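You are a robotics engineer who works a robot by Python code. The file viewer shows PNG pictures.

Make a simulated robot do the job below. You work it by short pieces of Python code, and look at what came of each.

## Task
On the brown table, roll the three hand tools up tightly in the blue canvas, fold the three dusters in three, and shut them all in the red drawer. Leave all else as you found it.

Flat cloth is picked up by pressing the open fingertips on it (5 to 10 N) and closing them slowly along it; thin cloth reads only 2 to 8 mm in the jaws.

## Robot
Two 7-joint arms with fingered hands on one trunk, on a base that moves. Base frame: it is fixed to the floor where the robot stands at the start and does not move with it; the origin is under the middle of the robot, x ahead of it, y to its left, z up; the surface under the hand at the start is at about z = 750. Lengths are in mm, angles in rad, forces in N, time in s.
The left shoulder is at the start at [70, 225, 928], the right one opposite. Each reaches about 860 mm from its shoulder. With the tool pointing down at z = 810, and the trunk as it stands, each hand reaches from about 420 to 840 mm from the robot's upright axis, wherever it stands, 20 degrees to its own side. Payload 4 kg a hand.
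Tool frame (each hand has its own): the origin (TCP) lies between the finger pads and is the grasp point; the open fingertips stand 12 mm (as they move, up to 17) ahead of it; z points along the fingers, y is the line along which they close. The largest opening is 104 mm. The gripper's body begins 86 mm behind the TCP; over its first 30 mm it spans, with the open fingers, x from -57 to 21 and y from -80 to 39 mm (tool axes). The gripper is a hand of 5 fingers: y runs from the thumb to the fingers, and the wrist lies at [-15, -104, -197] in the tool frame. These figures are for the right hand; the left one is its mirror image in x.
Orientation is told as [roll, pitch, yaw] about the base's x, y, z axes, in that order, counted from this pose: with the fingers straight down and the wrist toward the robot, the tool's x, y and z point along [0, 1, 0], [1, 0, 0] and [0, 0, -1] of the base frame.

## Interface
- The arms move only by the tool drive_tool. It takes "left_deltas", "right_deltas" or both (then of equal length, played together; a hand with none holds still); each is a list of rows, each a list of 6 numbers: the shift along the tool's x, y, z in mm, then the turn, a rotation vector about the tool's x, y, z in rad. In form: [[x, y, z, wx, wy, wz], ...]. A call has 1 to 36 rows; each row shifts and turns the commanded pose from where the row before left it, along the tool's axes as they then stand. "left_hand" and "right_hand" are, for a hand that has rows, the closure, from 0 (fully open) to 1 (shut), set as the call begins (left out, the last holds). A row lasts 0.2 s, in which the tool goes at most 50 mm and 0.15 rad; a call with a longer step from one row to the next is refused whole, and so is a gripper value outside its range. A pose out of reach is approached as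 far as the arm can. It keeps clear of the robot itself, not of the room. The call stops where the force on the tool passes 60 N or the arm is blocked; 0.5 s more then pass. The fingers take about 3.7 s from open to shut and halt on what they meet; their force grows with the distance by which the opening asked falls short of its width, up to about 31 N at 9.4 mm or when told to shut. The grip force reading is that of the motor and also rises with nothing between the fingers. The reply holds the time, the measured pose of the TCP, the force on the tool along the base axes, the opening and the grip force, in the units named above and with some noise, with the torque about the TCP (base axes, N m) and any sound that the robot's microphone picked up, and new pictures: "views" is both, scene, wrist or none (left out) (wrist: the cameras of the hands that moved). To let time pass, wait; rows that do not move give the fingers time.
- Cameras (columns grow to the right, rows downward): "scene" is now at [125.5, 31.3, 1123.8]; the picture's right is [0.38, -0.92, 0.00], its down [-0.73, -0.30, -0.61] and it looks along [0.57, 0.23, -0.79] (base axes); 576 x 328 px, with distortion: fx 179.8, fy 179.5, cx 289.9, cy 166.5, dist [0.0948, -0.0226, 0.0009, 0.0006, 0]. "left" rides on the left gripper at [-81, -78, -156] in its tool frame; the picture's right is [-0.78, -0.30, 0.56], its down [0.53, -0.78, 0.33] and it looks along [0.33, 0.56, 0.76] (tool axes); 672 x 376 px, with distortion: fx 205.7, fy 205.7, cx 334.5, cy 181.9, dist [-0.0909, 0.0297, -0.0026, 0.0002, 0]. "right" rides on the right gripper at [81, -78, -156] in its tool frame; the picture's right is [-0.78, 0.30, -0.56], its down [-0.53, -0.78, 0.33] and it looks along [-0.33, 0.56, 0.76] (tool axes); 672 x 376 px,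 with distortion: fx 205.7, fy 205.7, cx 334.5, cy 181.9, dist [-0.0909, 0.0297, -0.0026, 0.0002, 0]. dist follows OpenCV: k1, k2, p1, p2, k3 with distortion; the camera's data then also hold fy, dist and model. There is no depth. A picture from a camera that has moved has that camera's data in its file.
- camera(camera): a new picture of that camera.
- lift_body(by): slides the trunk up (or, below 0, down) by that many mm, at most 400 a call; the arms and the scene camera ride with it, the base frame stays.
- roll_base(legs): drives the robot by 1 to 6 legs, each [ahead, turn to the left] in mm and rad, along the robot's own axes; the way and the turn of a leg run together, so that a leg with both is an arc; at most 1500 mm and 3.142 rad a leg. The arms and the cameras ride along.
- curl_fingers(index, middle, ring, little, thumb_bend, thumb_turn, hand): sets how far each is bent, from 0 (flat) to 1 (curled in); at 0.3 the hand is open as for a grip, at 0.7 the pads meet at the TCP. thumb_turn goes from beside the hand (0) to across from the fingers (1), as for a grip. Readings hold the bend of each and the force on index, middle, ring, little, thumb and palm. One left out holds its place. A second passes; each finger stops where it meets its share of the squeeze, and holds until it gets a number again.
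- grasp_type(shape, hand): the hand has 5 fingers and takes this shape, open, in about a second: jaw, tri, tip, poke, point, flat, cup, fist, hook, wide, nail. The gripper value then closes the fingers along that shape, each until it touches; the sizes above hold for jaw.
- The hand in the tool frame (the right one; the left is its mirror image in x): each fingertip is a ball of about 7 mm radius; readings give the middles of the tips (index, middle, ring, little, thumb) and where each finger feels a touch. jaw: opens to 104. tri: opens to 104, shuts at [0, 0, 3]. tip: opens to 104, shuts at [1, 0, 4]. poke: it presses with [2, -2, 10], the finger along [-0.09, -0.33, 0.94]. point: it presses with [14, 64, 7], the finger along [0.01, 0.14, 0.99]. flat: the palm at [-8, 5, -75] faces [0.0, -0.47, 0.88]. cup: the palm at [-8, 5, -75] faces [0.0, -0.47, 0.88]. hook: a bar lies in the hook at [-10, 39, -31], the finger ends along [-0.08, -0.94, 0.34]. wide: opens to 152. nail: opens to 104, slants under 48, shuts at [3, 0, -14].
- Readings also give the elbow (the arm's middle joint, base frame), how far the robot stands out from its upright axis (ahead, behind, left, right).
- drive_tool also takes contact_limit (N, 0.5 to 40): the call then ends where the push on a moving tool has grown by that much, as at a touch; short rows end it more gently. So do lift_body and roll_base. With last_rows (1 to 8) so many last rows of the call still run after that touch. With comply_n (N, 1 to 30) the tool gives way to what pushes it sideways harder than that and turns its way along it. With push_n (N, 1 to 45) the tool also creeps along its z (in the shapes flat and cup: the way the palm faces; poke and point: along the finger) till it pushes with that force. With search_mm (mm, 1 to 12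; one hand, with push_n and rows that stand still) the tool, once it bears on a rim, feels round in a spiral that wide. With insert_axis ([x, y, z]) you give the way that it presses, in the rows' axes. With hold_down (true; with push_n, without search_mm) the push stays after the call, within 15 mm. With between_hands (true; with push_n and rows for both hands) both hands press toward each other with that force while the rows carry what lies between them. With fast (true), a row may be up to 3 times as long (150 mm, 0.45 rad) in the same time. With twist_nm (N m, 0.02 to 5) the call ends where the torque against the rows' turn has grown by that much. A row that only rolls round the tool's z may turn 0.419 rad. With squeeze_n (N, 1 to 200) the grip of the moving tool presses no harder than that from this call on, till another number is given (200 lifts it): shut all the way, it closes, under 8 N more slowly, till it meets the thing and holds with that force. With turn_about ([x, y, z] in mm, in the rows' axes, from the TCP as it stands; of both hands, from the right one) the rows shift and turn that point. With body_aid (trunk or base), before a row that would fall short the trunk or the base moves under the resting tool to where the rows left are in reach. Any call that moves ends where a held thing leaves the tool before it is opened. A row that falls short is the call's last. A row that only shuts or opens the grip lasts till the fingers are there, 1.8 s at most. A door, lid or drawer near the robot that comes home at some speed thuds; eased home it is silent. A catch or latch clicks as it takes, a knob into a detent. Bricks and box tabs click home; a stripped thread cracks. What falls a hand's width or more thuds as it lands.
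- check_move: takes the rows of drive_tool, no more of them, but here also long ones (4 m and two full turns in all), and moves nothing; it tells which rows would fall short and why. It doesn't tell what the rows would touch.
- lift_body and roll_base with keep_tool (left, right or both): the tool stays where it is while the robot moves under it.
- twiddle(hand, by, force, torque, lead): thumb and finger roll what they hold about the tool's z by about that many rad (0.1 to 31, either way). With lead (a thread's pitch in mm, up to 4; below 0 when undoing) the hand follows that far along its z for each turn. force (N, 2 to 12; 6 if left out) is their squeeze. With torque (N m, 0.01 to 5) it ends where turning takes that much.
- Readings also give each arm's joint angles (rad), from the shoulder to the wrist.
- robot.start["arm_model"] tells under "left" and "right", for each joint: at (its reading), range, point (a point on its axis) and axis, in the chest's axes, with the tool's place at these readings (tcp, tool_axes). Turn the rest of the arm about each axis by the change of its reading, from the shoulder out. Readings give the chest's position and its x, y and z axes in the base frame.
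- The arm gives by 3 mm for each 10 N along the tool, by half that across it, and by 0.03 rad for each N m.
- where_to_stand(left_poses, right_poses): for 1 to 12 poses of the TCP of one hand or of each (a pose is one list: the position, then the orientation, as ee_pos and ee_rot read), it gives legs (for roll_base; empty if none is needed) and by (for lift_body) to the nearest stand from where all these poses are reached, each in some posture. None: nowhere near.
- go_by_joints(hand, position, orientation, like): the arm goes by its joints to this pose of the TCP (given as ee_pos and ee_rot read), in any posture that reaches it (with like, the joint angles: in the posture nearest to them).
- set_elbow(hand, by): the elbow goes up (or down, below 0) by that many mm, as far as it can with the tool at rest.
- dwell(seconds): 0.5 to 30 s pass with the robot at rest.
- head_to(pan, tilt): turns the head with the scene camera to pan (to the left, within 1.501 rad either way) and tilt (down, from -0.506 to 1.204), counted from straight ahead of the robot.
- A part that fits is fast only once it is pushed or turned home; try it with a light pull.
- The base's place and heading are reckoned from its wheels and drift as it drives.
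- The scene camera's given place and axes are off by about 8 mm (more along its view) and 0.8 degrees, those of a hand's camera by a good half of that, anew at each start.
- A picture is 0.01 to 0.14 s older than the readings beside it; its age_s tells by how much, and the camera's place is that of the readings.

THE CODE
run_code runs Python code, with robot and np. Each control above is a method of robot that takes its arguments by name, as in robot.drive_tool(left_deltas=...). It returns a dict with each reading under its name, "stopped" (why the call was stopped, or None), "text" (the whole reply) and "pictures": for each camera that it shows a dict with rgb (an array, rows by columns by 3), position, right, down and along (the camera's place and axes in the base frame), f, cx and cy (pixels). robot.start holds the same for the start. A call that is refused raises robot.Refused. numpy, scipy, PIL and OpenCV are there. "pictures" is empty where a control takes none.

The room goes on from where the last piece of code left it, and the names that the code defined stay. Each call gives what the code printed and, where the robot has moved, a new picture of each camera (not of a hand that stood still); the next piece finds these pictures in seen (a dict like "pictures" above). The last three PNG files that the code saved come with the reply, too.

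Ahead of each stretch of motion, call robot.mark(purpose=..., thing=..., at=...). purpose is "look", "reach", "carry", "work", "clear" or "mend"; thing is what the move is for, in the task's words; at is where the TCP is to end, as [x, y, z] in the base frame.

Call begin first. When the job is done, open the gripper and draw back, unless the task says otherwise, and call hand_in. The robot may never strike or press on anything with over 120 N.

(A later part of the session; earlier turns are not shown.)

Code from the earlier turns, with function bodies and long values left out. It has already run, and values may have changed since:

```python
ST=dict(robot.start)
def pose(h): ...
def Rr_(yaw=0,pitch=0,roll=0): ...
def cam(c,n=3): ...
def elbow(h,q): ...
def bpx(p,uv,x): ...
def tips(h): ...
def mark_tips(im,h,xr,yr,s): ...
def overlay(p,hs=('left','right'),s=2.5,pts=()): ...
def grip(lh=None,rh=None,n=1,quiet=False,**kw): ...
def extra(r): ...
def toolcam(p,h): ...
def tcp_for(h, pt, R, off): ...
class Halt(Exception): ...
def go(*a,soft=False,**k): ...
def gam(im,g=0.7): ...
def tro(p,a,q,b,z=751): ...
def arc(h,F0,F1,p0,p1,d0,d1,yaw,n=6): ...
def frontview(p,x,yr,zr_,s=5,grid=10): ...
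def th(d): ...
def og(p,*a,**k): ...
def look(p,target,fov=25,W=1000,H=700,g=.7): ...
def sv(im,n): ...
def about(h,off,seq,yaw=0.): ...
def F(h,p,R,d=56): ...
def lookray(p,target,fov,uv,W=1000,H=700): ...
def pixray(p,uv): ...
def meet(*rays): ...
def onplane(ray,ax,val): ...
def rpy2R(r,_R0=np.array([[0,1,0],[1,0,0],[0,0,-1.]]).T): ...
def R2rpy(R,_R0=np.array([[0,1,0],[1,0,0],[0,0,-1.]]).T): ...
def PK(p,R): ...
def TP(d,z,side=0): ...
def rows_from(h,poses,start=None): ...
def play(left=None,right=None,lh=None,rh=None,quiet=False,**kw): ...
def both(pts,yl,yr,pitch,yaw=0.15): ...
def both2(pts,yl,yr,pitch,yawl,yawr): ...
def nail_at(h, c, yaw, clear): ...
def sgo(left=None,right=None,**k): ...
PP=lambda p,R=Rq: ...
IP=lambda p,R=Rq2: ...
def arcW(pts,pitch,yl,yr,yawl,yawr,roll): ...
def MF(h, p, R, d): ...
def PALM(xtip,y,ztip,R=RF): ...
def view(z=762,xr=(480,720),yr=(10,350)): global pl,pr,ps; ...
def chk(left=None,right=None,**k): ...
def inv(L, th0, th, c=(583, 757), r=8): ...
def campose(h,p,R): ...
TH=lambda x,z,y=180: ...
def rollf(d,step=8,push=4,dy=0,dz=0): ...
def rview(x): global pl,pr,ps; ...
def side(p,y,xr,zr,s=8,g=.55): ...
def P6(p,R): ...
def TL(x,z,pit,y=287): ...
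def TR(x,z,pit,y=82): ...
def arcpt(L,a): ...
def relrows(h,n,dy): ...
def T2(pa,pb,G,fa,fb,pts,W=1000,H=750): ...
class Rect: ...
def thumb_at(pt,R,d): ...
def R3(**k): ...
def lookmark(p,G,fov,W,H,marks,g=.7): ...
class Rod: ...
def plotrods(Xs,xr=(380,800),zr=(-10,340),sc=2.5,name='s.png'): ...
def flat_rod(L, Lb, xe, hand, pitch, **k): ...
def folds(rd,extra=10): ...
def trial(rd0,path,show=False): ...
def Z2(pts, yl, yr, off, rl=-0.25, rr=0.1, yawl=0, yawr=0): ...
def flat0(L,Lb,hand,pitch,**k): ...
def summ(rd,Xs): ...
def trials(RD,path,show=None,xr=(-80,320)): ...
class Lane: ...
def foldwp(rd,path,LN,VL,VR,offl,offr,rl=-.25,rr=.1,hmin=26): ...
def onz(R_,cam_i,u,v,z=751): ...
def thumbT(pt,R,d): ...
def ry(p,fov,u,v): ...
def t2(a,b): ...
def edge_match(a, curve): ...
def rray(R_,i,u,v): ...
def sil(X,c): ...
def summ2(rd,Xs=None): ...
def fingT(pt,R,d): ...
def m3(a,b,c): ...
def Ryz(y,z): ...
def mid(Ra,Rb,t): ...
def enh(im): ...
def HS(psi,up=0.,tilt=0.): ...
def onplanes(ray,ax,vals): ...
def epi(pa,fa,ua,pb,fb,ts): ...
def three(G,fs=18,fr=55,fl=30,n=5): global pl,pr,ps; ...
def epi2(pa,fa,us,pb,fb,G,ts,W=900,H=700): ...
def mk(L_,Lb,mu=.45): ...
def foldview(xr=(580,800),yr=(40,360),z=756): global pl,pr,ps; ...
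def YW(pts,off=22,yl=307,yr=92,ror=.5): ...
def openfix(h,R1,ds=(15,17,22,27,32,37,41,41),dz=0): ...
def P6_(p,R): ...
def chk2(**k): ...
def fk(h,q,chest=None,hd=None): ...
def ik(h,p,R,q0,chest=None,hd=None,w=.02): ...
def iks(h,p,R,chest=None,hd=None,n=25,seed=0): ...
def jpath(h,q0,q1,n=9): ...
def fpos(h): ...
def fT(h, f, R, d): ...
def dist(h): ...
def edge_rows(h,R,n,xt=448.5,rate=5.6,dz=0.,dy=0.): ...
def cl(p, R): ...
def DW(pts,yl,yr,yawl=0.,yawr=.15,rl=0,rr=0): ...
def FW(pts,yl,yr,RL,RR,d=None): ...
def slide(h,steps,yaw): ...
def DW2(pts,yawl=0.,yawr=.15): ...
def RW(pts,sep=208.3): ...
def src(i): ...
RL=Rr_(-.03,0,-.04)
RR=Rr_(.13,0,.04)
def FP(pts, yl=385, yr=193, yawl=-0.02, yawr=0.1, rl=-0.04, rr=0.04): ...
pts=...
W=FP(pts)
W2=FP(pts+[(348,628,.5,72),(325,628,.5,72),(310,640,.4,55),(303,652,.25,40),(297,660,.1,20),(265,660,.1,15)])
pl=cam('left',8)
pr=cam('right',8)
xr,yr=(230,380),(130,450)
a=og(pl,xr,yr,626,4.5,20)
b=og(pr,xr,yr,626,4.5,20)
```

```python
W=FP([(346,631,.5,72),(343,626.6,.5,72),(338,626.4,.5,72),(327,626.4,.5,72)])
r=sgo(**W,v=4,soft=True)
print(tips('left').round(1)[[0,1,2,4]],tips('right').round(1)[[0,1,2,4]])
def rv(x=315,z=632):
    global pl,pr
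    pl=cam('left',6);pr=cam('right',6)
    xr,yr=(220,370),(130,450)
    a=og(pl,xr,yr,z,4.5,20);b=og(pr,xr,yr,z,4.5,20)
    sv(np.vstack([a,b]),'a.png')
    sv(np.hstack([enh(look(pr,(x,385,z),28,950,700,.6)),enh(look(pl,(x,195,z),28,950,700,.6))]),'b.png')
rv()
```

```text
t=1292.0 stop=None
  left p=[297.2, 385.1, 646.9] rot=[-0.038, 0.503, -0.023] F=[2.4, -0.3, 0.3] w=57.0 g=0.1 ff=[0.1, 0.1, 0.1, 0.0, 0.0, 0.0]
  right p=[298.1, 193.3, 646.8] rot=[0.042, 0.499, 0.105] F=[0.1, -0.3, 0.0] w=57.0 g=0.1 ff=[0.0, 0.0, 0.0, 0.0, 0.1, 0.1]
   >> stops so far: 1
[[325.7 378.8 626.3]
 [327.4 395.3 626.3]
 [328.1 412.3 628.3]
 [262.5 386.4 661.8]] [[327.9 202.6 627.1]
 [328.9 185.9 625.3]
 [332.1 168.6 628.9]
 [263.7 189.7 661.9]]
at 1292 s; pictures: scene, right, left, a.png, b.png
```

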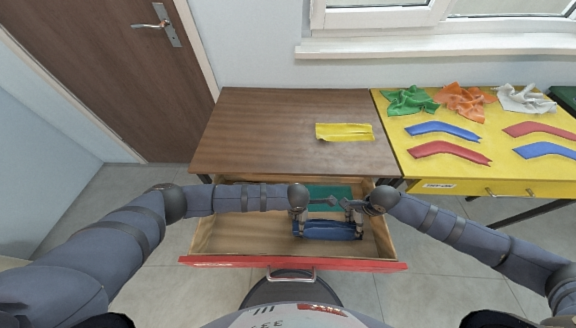

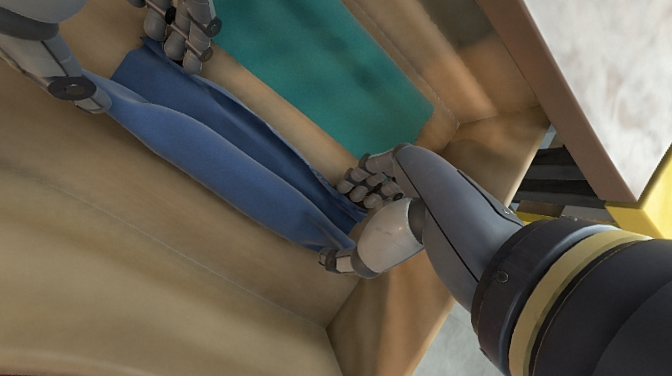

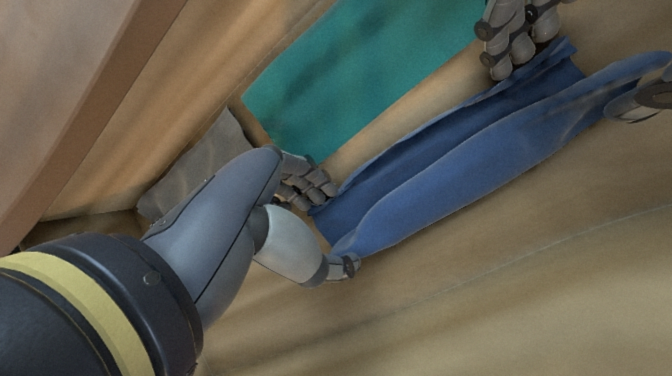

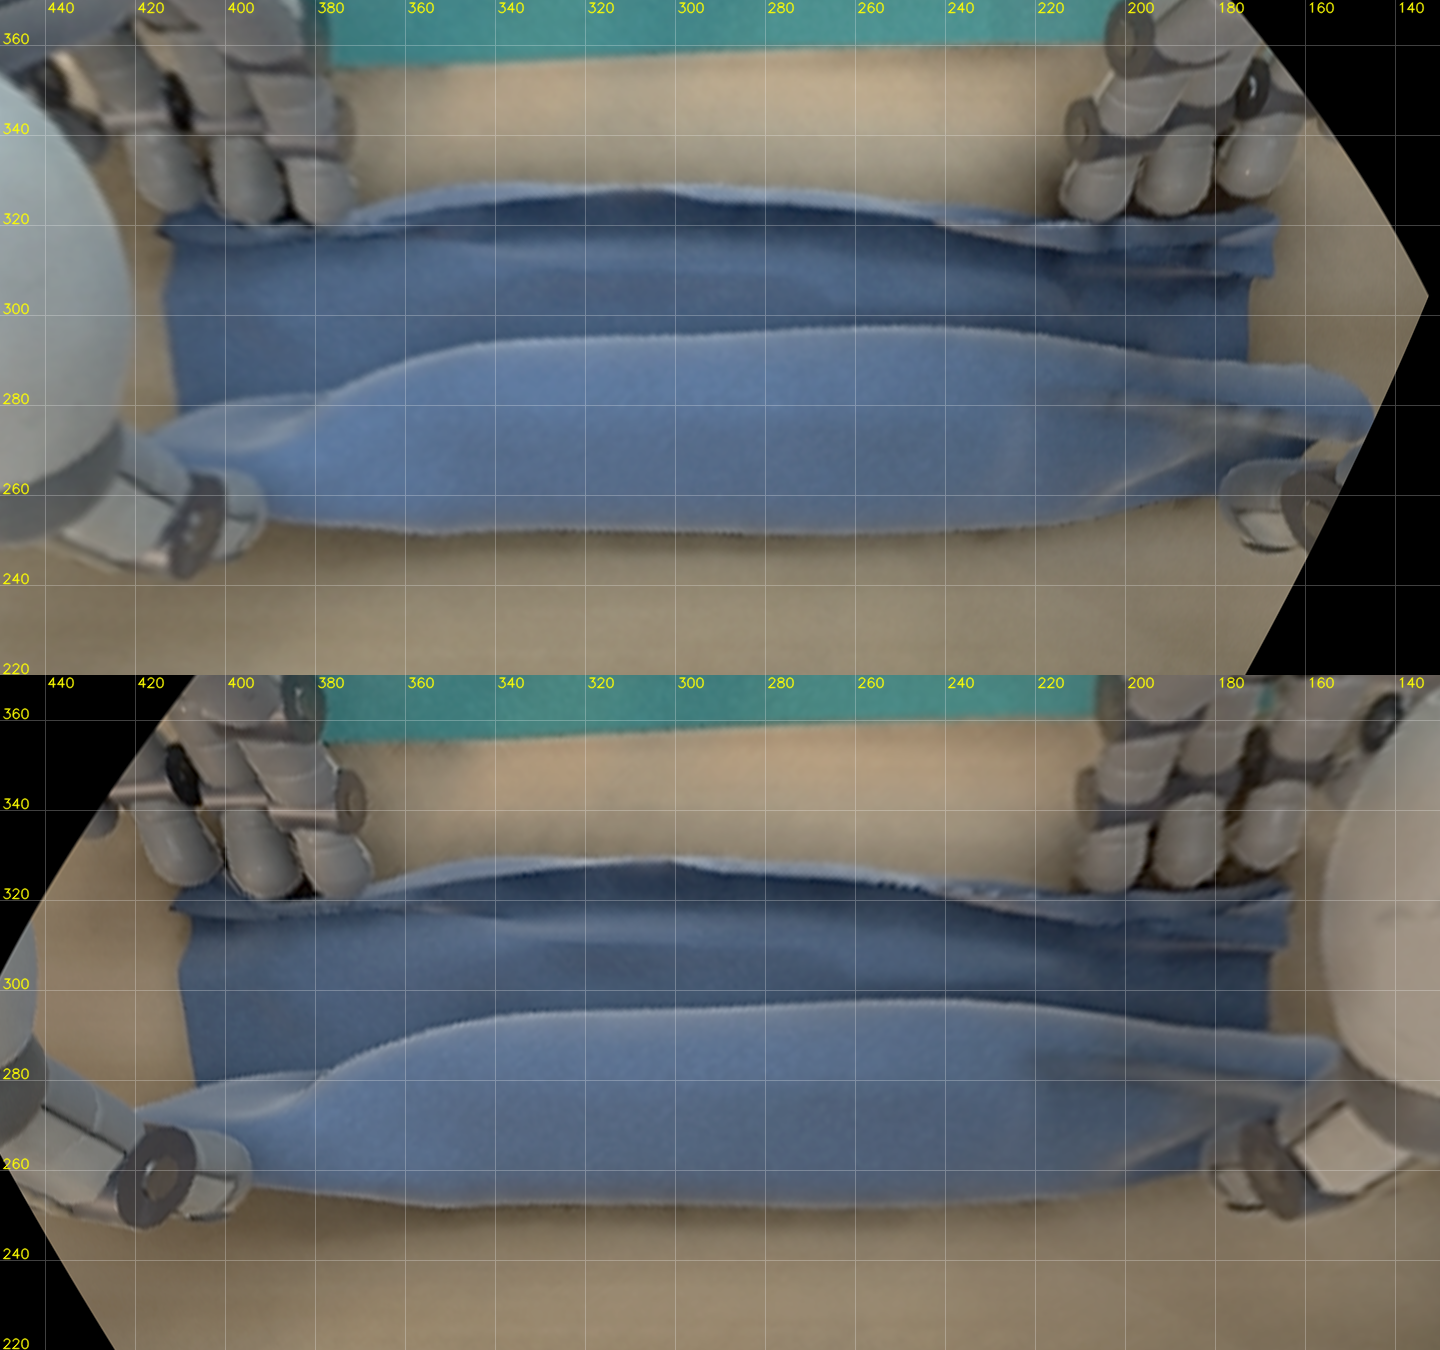

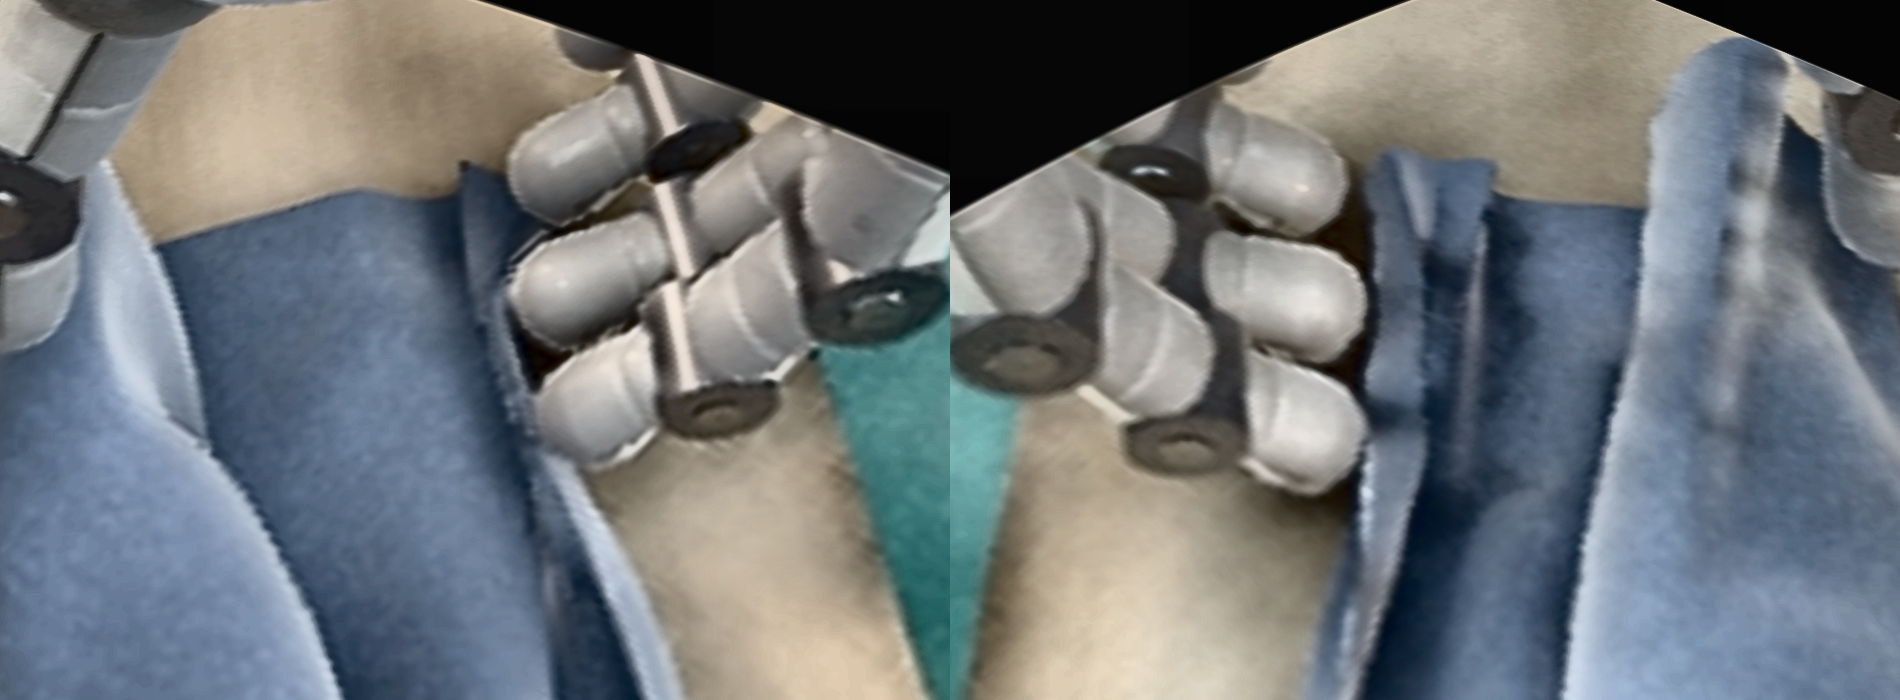

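```python
W=FP([(323,626.2,.5,72),(319,631,.5,72),(315,638,.49,72)])
r=sgo(**W,v=3,soft=True)
print(tips('left').round(1)[[0,1,2,4]],tips('right').round(1)[[0,1,2,4]])
rv(308,638)
```

```text
t=1294.1 stop=None
  left p=[285.2, 384.6, 658.7] rot=[-0.047, 0.492, -0.017] F=[1.5, -0.2, -0.6] w=57.0 g=0.0 ff=[0.1, 0.1, 0.0, 0.0, 0.0, 0.0]
  right p=[286.3, 193.1, 658.6] rot=[0.042, 0.49, 0.096] F=[-1.7, 0.7, -1.2] w=57.0 g=0.0 ff=[0.0, 0.0, 0.0, 0.0, 0.0, 0.0]
   >> stops so far: 1
[[313.9 378.4 638.4]
 [315.5 394.9 638.3]
 [316.1 411.9 640.2]
 [250.3 385.6 673.2]] [[316.4 202.1 639.2]
 [317.2 185.4 637.3]
 [320.2 168.1 641. ]
 [251.7 189.8 673.4]]
at 1294 s; pictures: scene, right, left, a.png, b.png
```

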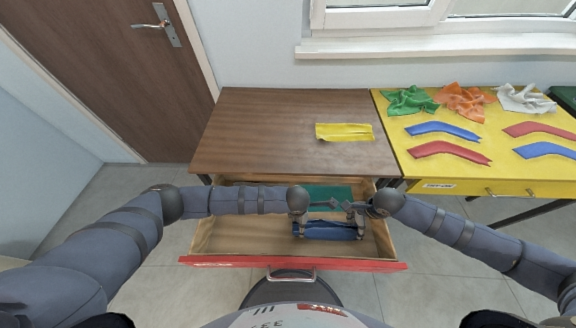

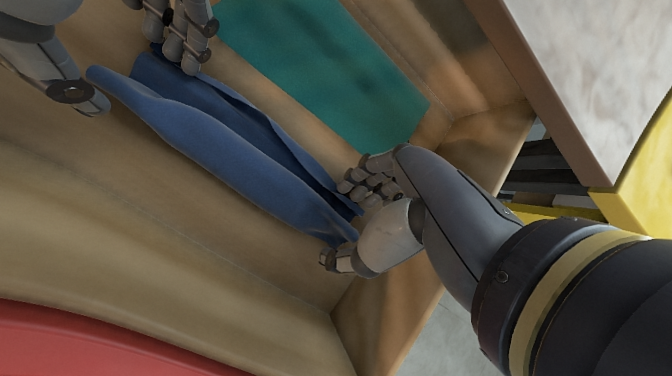

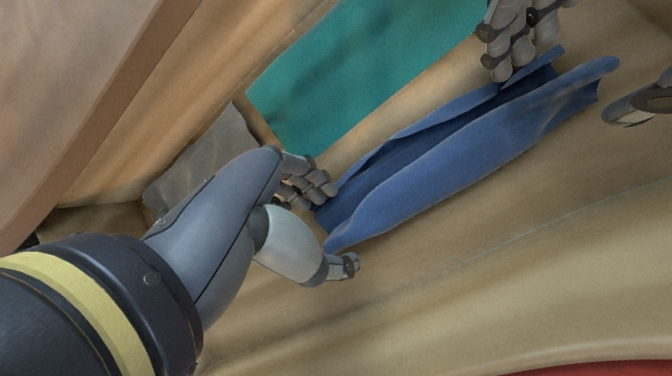

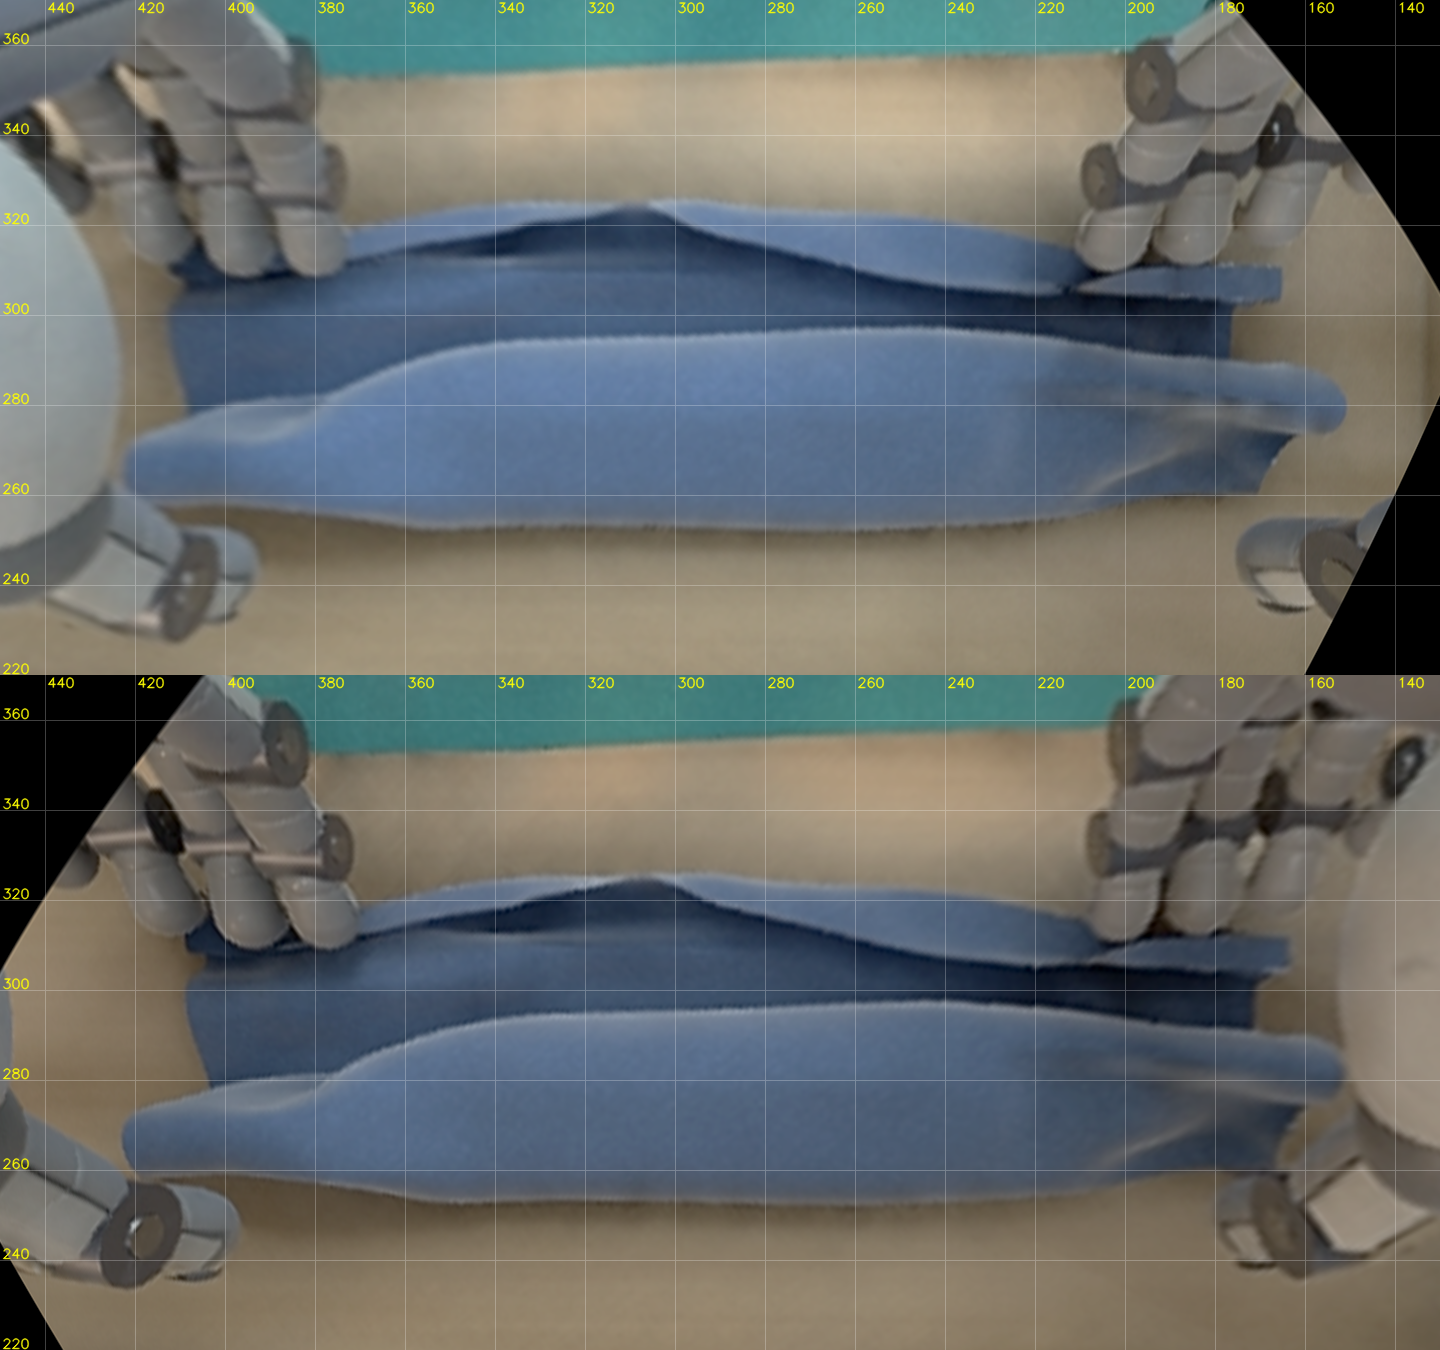

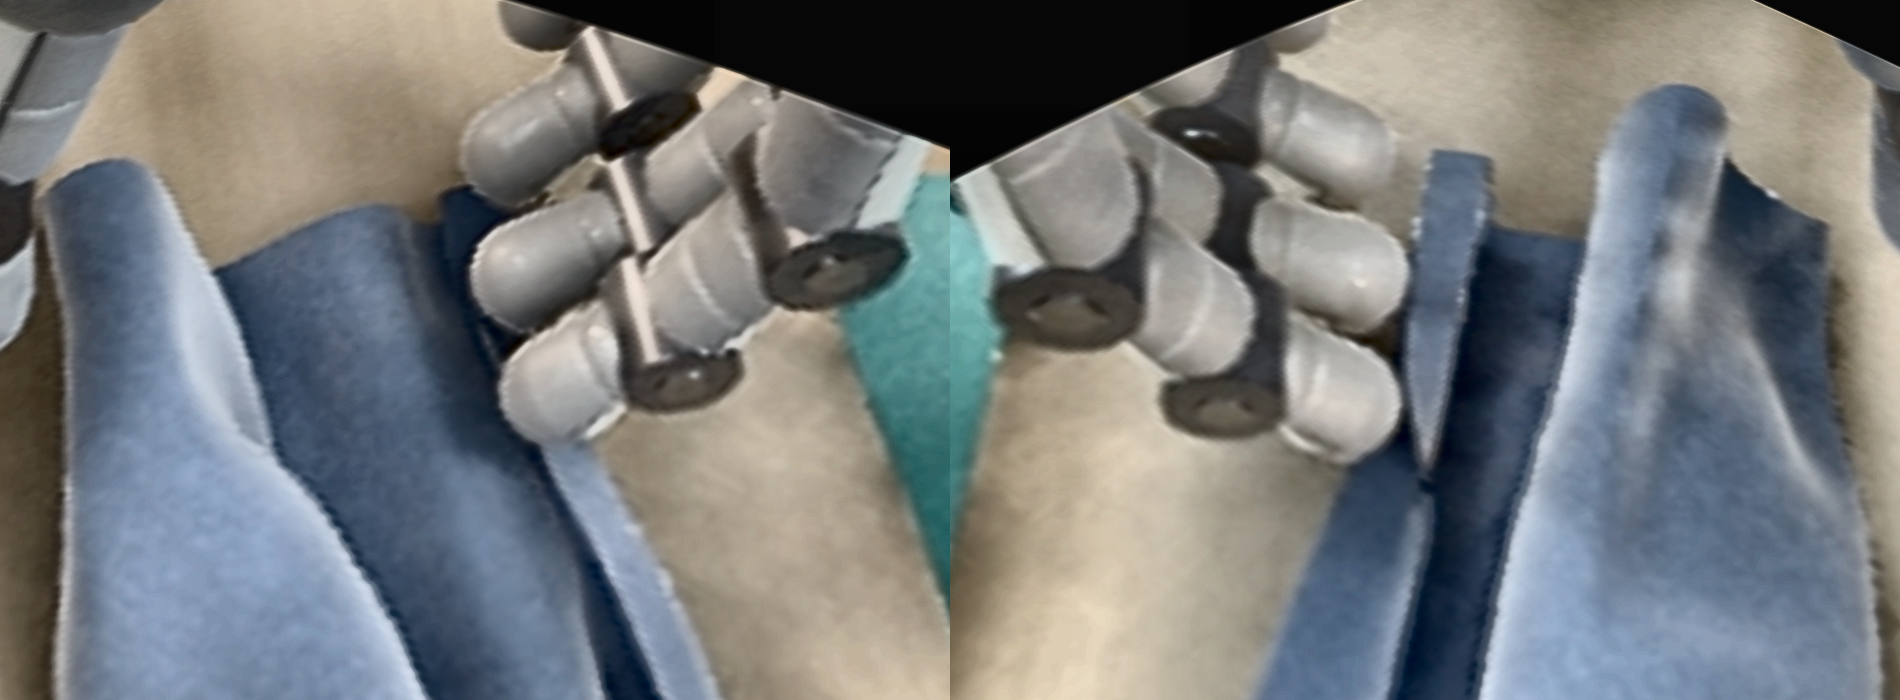

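```python
pts=[(320,385,642,.47,66),(326,384,649,.42,61),(331,382,655,.35,55),(335,376,658,.26,50),(338,367,659,.16,44),(340,356,659,.07,39),(341,346,657,0,36),(341,339,654,0,36),(341,336,651,0,36)]
Lw=[(fT('left',(x,y+1.5,z),Rr_(-.02,p,-.04),d),Rr_(-.02,p,-.04)) for x,y,z,p,d in pts]
c=robot.check_move(left_deltas=rows_from('left',Lw))['text'].split('\n')[0];print(c)
if 'every row' in c:
    r=play(left=Lw,lh=.8)
    print(tips('left').round(1)[[0,1,2,4]])
    pl=cam('left',6);pr=cam('right',6)
    print(pl['position'],pr['position'])
    xr,yr=(220,370),(130,450)
    a=og(pl,xr,yr,630,4.5,20);b=og(pr,xr,yr,630,4.5,20)
    for im in(a,b): mark_tips(im,'left',xr,yr,4.5)
    sv(np.vstack([a,b]),'a.png')
```

```text
every row is in reach
t=1296.3 stop=None
  left p=[322.2, 335.6, 655.6] rot=[-0.038, 0.002, -0.021] F=[1.3, 0.4, 0.2] w=21.4 g=0.0 ff=[0.0, 0.0, 0.1, 0.0, 0.0, 0.0]
   >> stops so far: 1
[[340.1 329.4 651.1]
 [339.3 346.4 650.6]
 [340.8 362.5 654.2]
 [304.6 336.3 653.3]]
[246.35268886 261.773844   814.46245693] [283.40481314 272.77394194 840.81165606]
at 1296 s; pictures: scene, left, a.png
```

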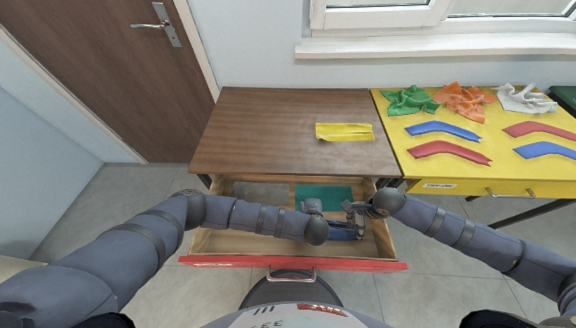

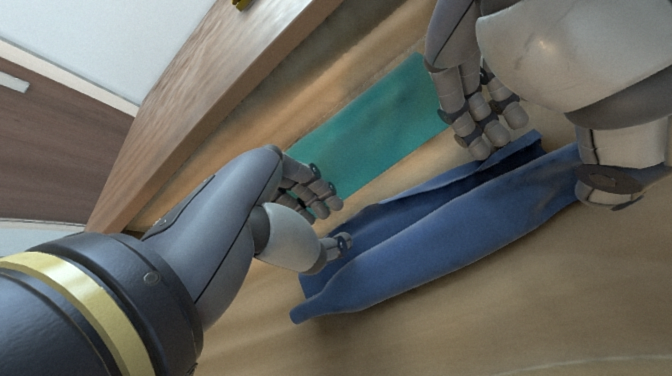

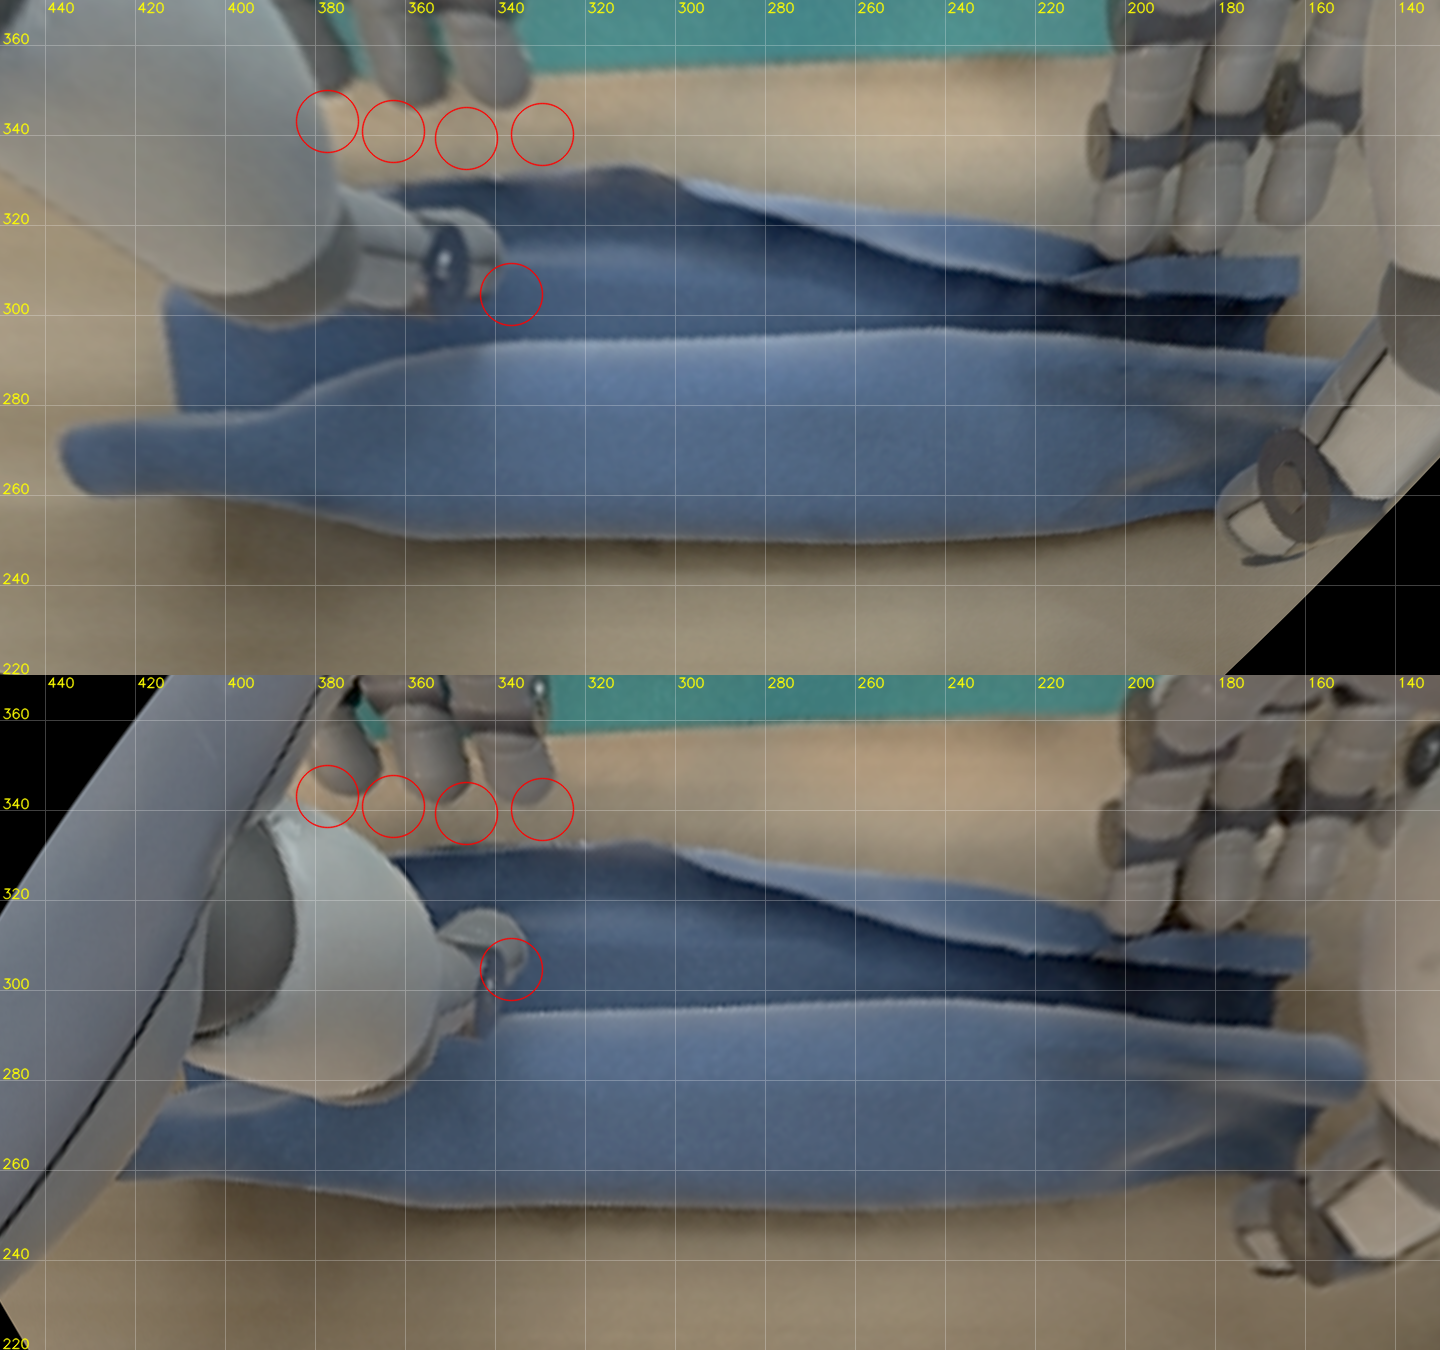

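```python
RP=Rr_(-.13,.06,-.04)
Lw=[((323,326,652),mid(pose('left')[1],RP,.5)),((324,314,646),RP),((324,313,632.8),RP)]
print(chk2(left=Lw,v=5))
r=sgo(left=Lw,v=5,soft=True)
print(tips('left').round(1)[[0,1,2,4]])
pl=cam('left',6);pr=cam('right',6)
sv(np.hstack([enh(look(pl,(320,310,632),36,950,700,.6)),enh(look(pr,(320,310,632),36,950,700,.6))]),'b.png')
```

```text
11 every row is in reach
t=1298.8 stop=None
  left p=[324.9, 312.9, 632.5] rot=[-0.042, 0.058, -0.133] F=[0.5, 0.6, 0.7] w=21.4 g=0.1 ff=[0.0, 0.0, 0.0, 0.0, 0.0, 0.0]
   >> stops so far: 1
[[341.7 304.8 627. ]
 [342.8 321.7 626.6]
 [346.2 337.6 630. ]
 [307.4 315.5 631.2]]
at 1299 s; pictures: scene, left, b.png
```

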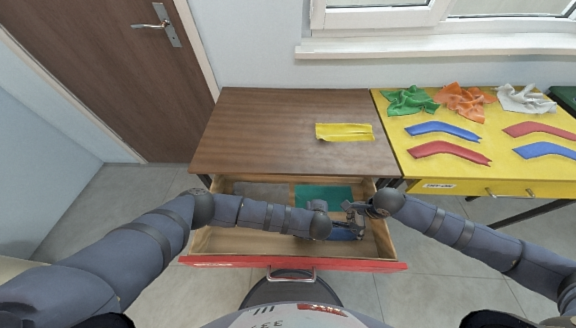

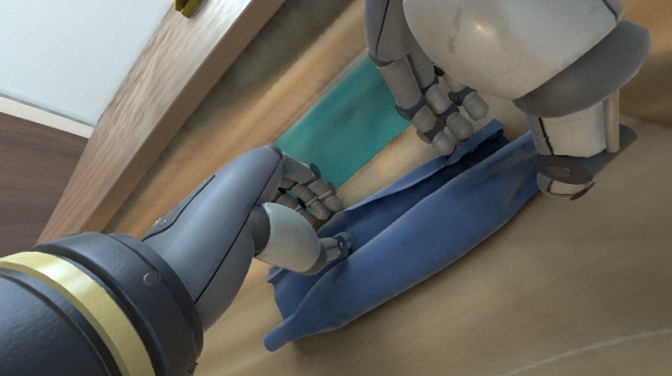

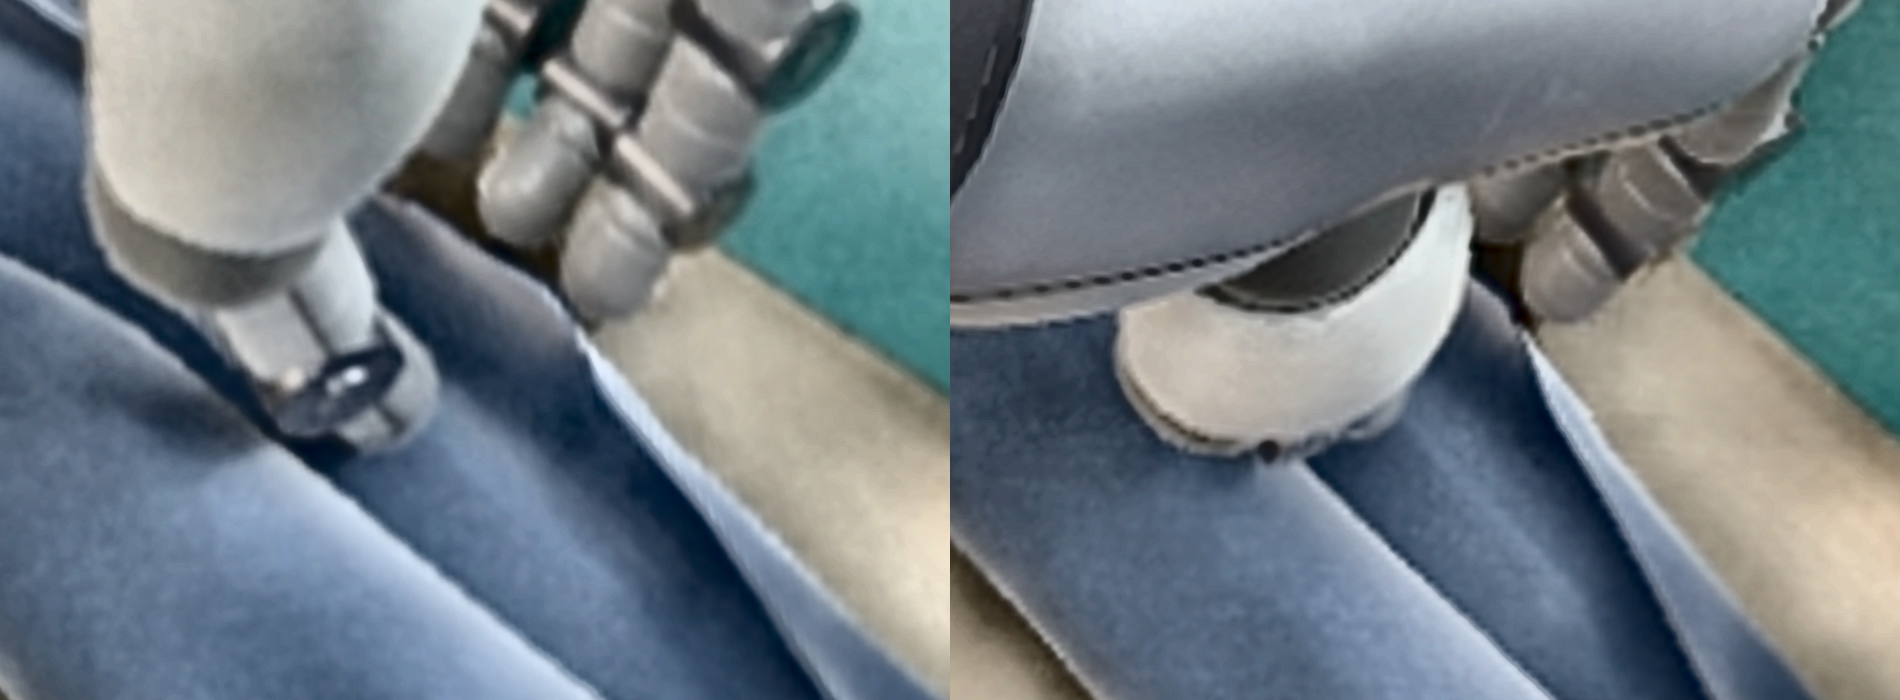

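```python
T2(pl,pr,(320,310,632),36,36,{'kink':((578,333),(573,333))},950,700)
r=play(left=[((324.3-k*.5,313,632.3),RP) for k in range(1,5)]+[((322.3,313,632.3),RP)]*3,lh=1.0,squeeze_n=20)
print(tips('left').round(1)[[0,1,2,4]])
pl=cam('left',6);pr=cam('right',6)
sv(np.hstack([enh(look(pl,(320,310,632),36,950,700,.6)),enh(look(pr,(320,310,632),36,950,700,.6))]),'b.png')
```

```text
kink [332.6 302.4 629. ] [0.4, 0.4]
t=1300.6 stop=None
  left p=[322.3, 313.3, 632.3] rot=[-0.042, 0.058, -0.133] F=[0.2, 0.4, 1.7] w=0.0 g=20.1 ff=[0.1, 0.0, 0.1, 0.1, 0.0, 0.0]
   >> left_mean force: [0.26, 0.38, 1.58]
   >> right_mean force: [-1.23, 0.49, -1.33]
   >> stops so far: 1
[[328.2 304.3 627.2]
 [322.7 323.8 627.6]
 [325.4 341.3 631.7]
 [317.8 312.  628.2]]
at 1301 s; pictures: scene, left, b.png
```

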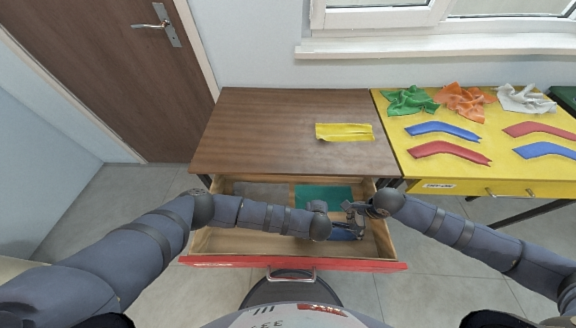

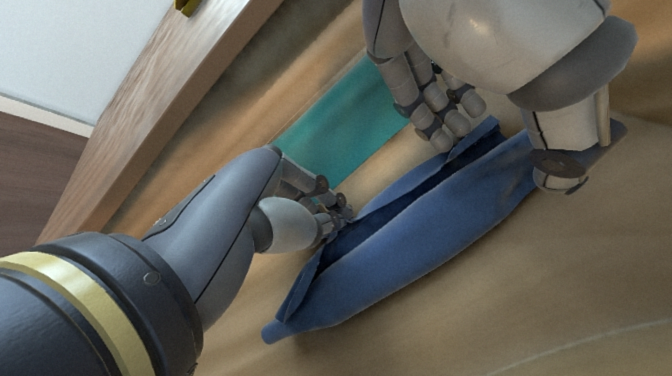

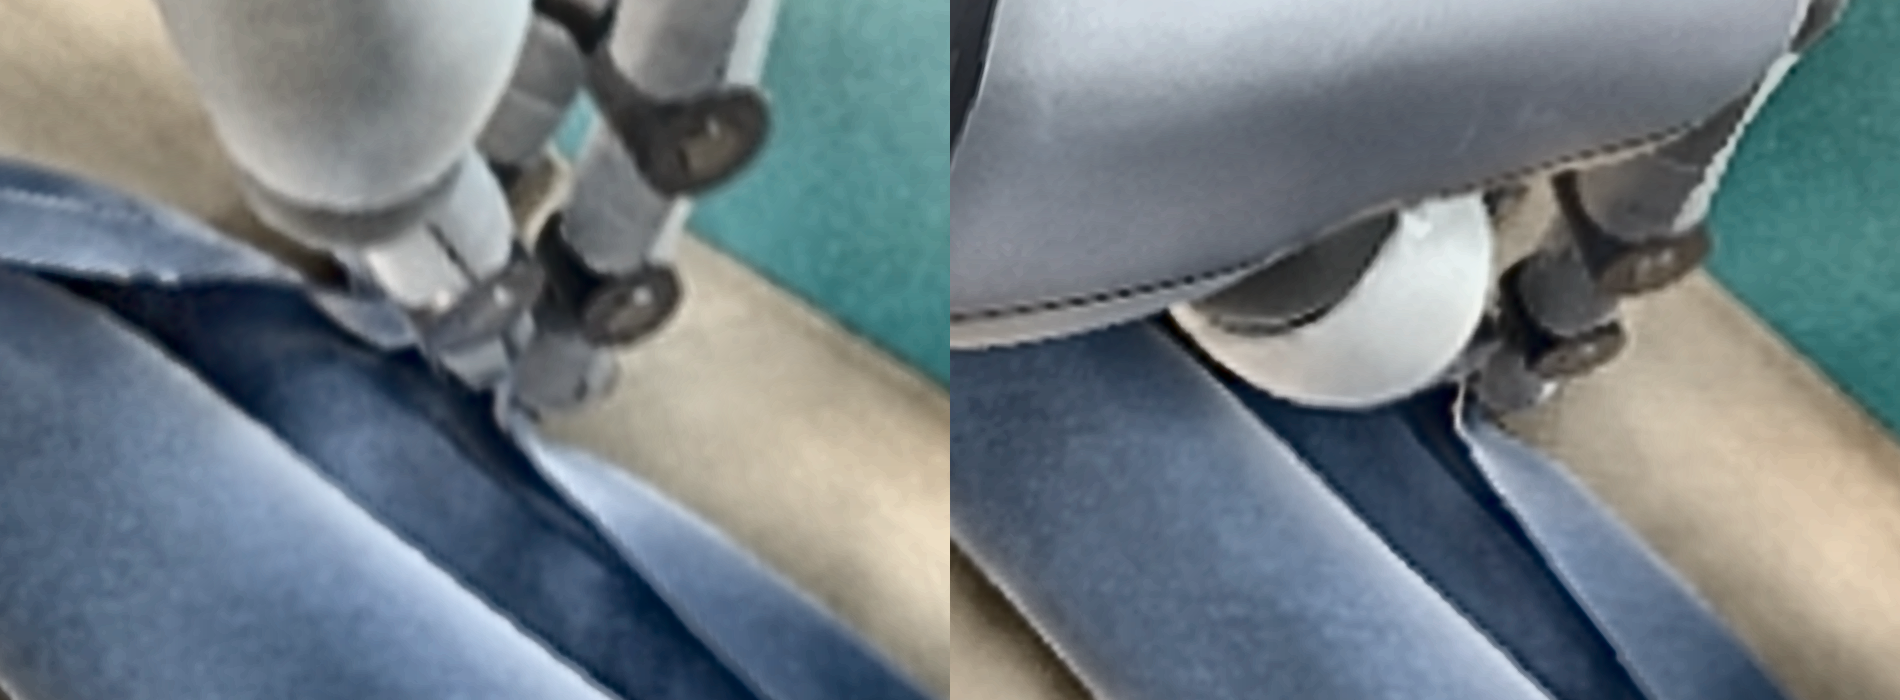

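```python
robot.mark(purpose='mend',thing='blue canvas flap',at=[268,313,660])
r=sgo(left=[((321,313,642),RP),((314,313,655),RP)],v=4,soft=True)
print(tips('left').round(1)[[0,1,2,4]])
pl=cam('left',6);pr=cam('right',6)
xr,yr=(220,370),(130,450)
a=og(pl,xr,yr,645,4.5,20);b=og(pr,xr,yr,645,4.5,20)
sv(np.vstack([a,b]),'a.png')
sv(np.hstack([enh(look(pl,(312,310,645),36,950,700,.6)),enh(look(pl,(305,200,645),36,950,700,.6))]),'b.png')
```

```text
t=1302.8 stop=None
  left p=[313.9, 312.5, 654.5] rot=[-0.037, 0.058, -0.126] F=[1.8, 0.9, 1.0] w=0.0 g=19.8 ff=[0.1, 0.0, 0.1, 0.0, 0.0, 0.0]
   >> stops so far: 1
[[318.5 300.4 649.1]
 [312.7 323.1 651.2]
 [316.8 340.6 654. ]
 [315.  310.1 652. ]]
at 1304 s; pictures: scene, left, a.png, b.png
```

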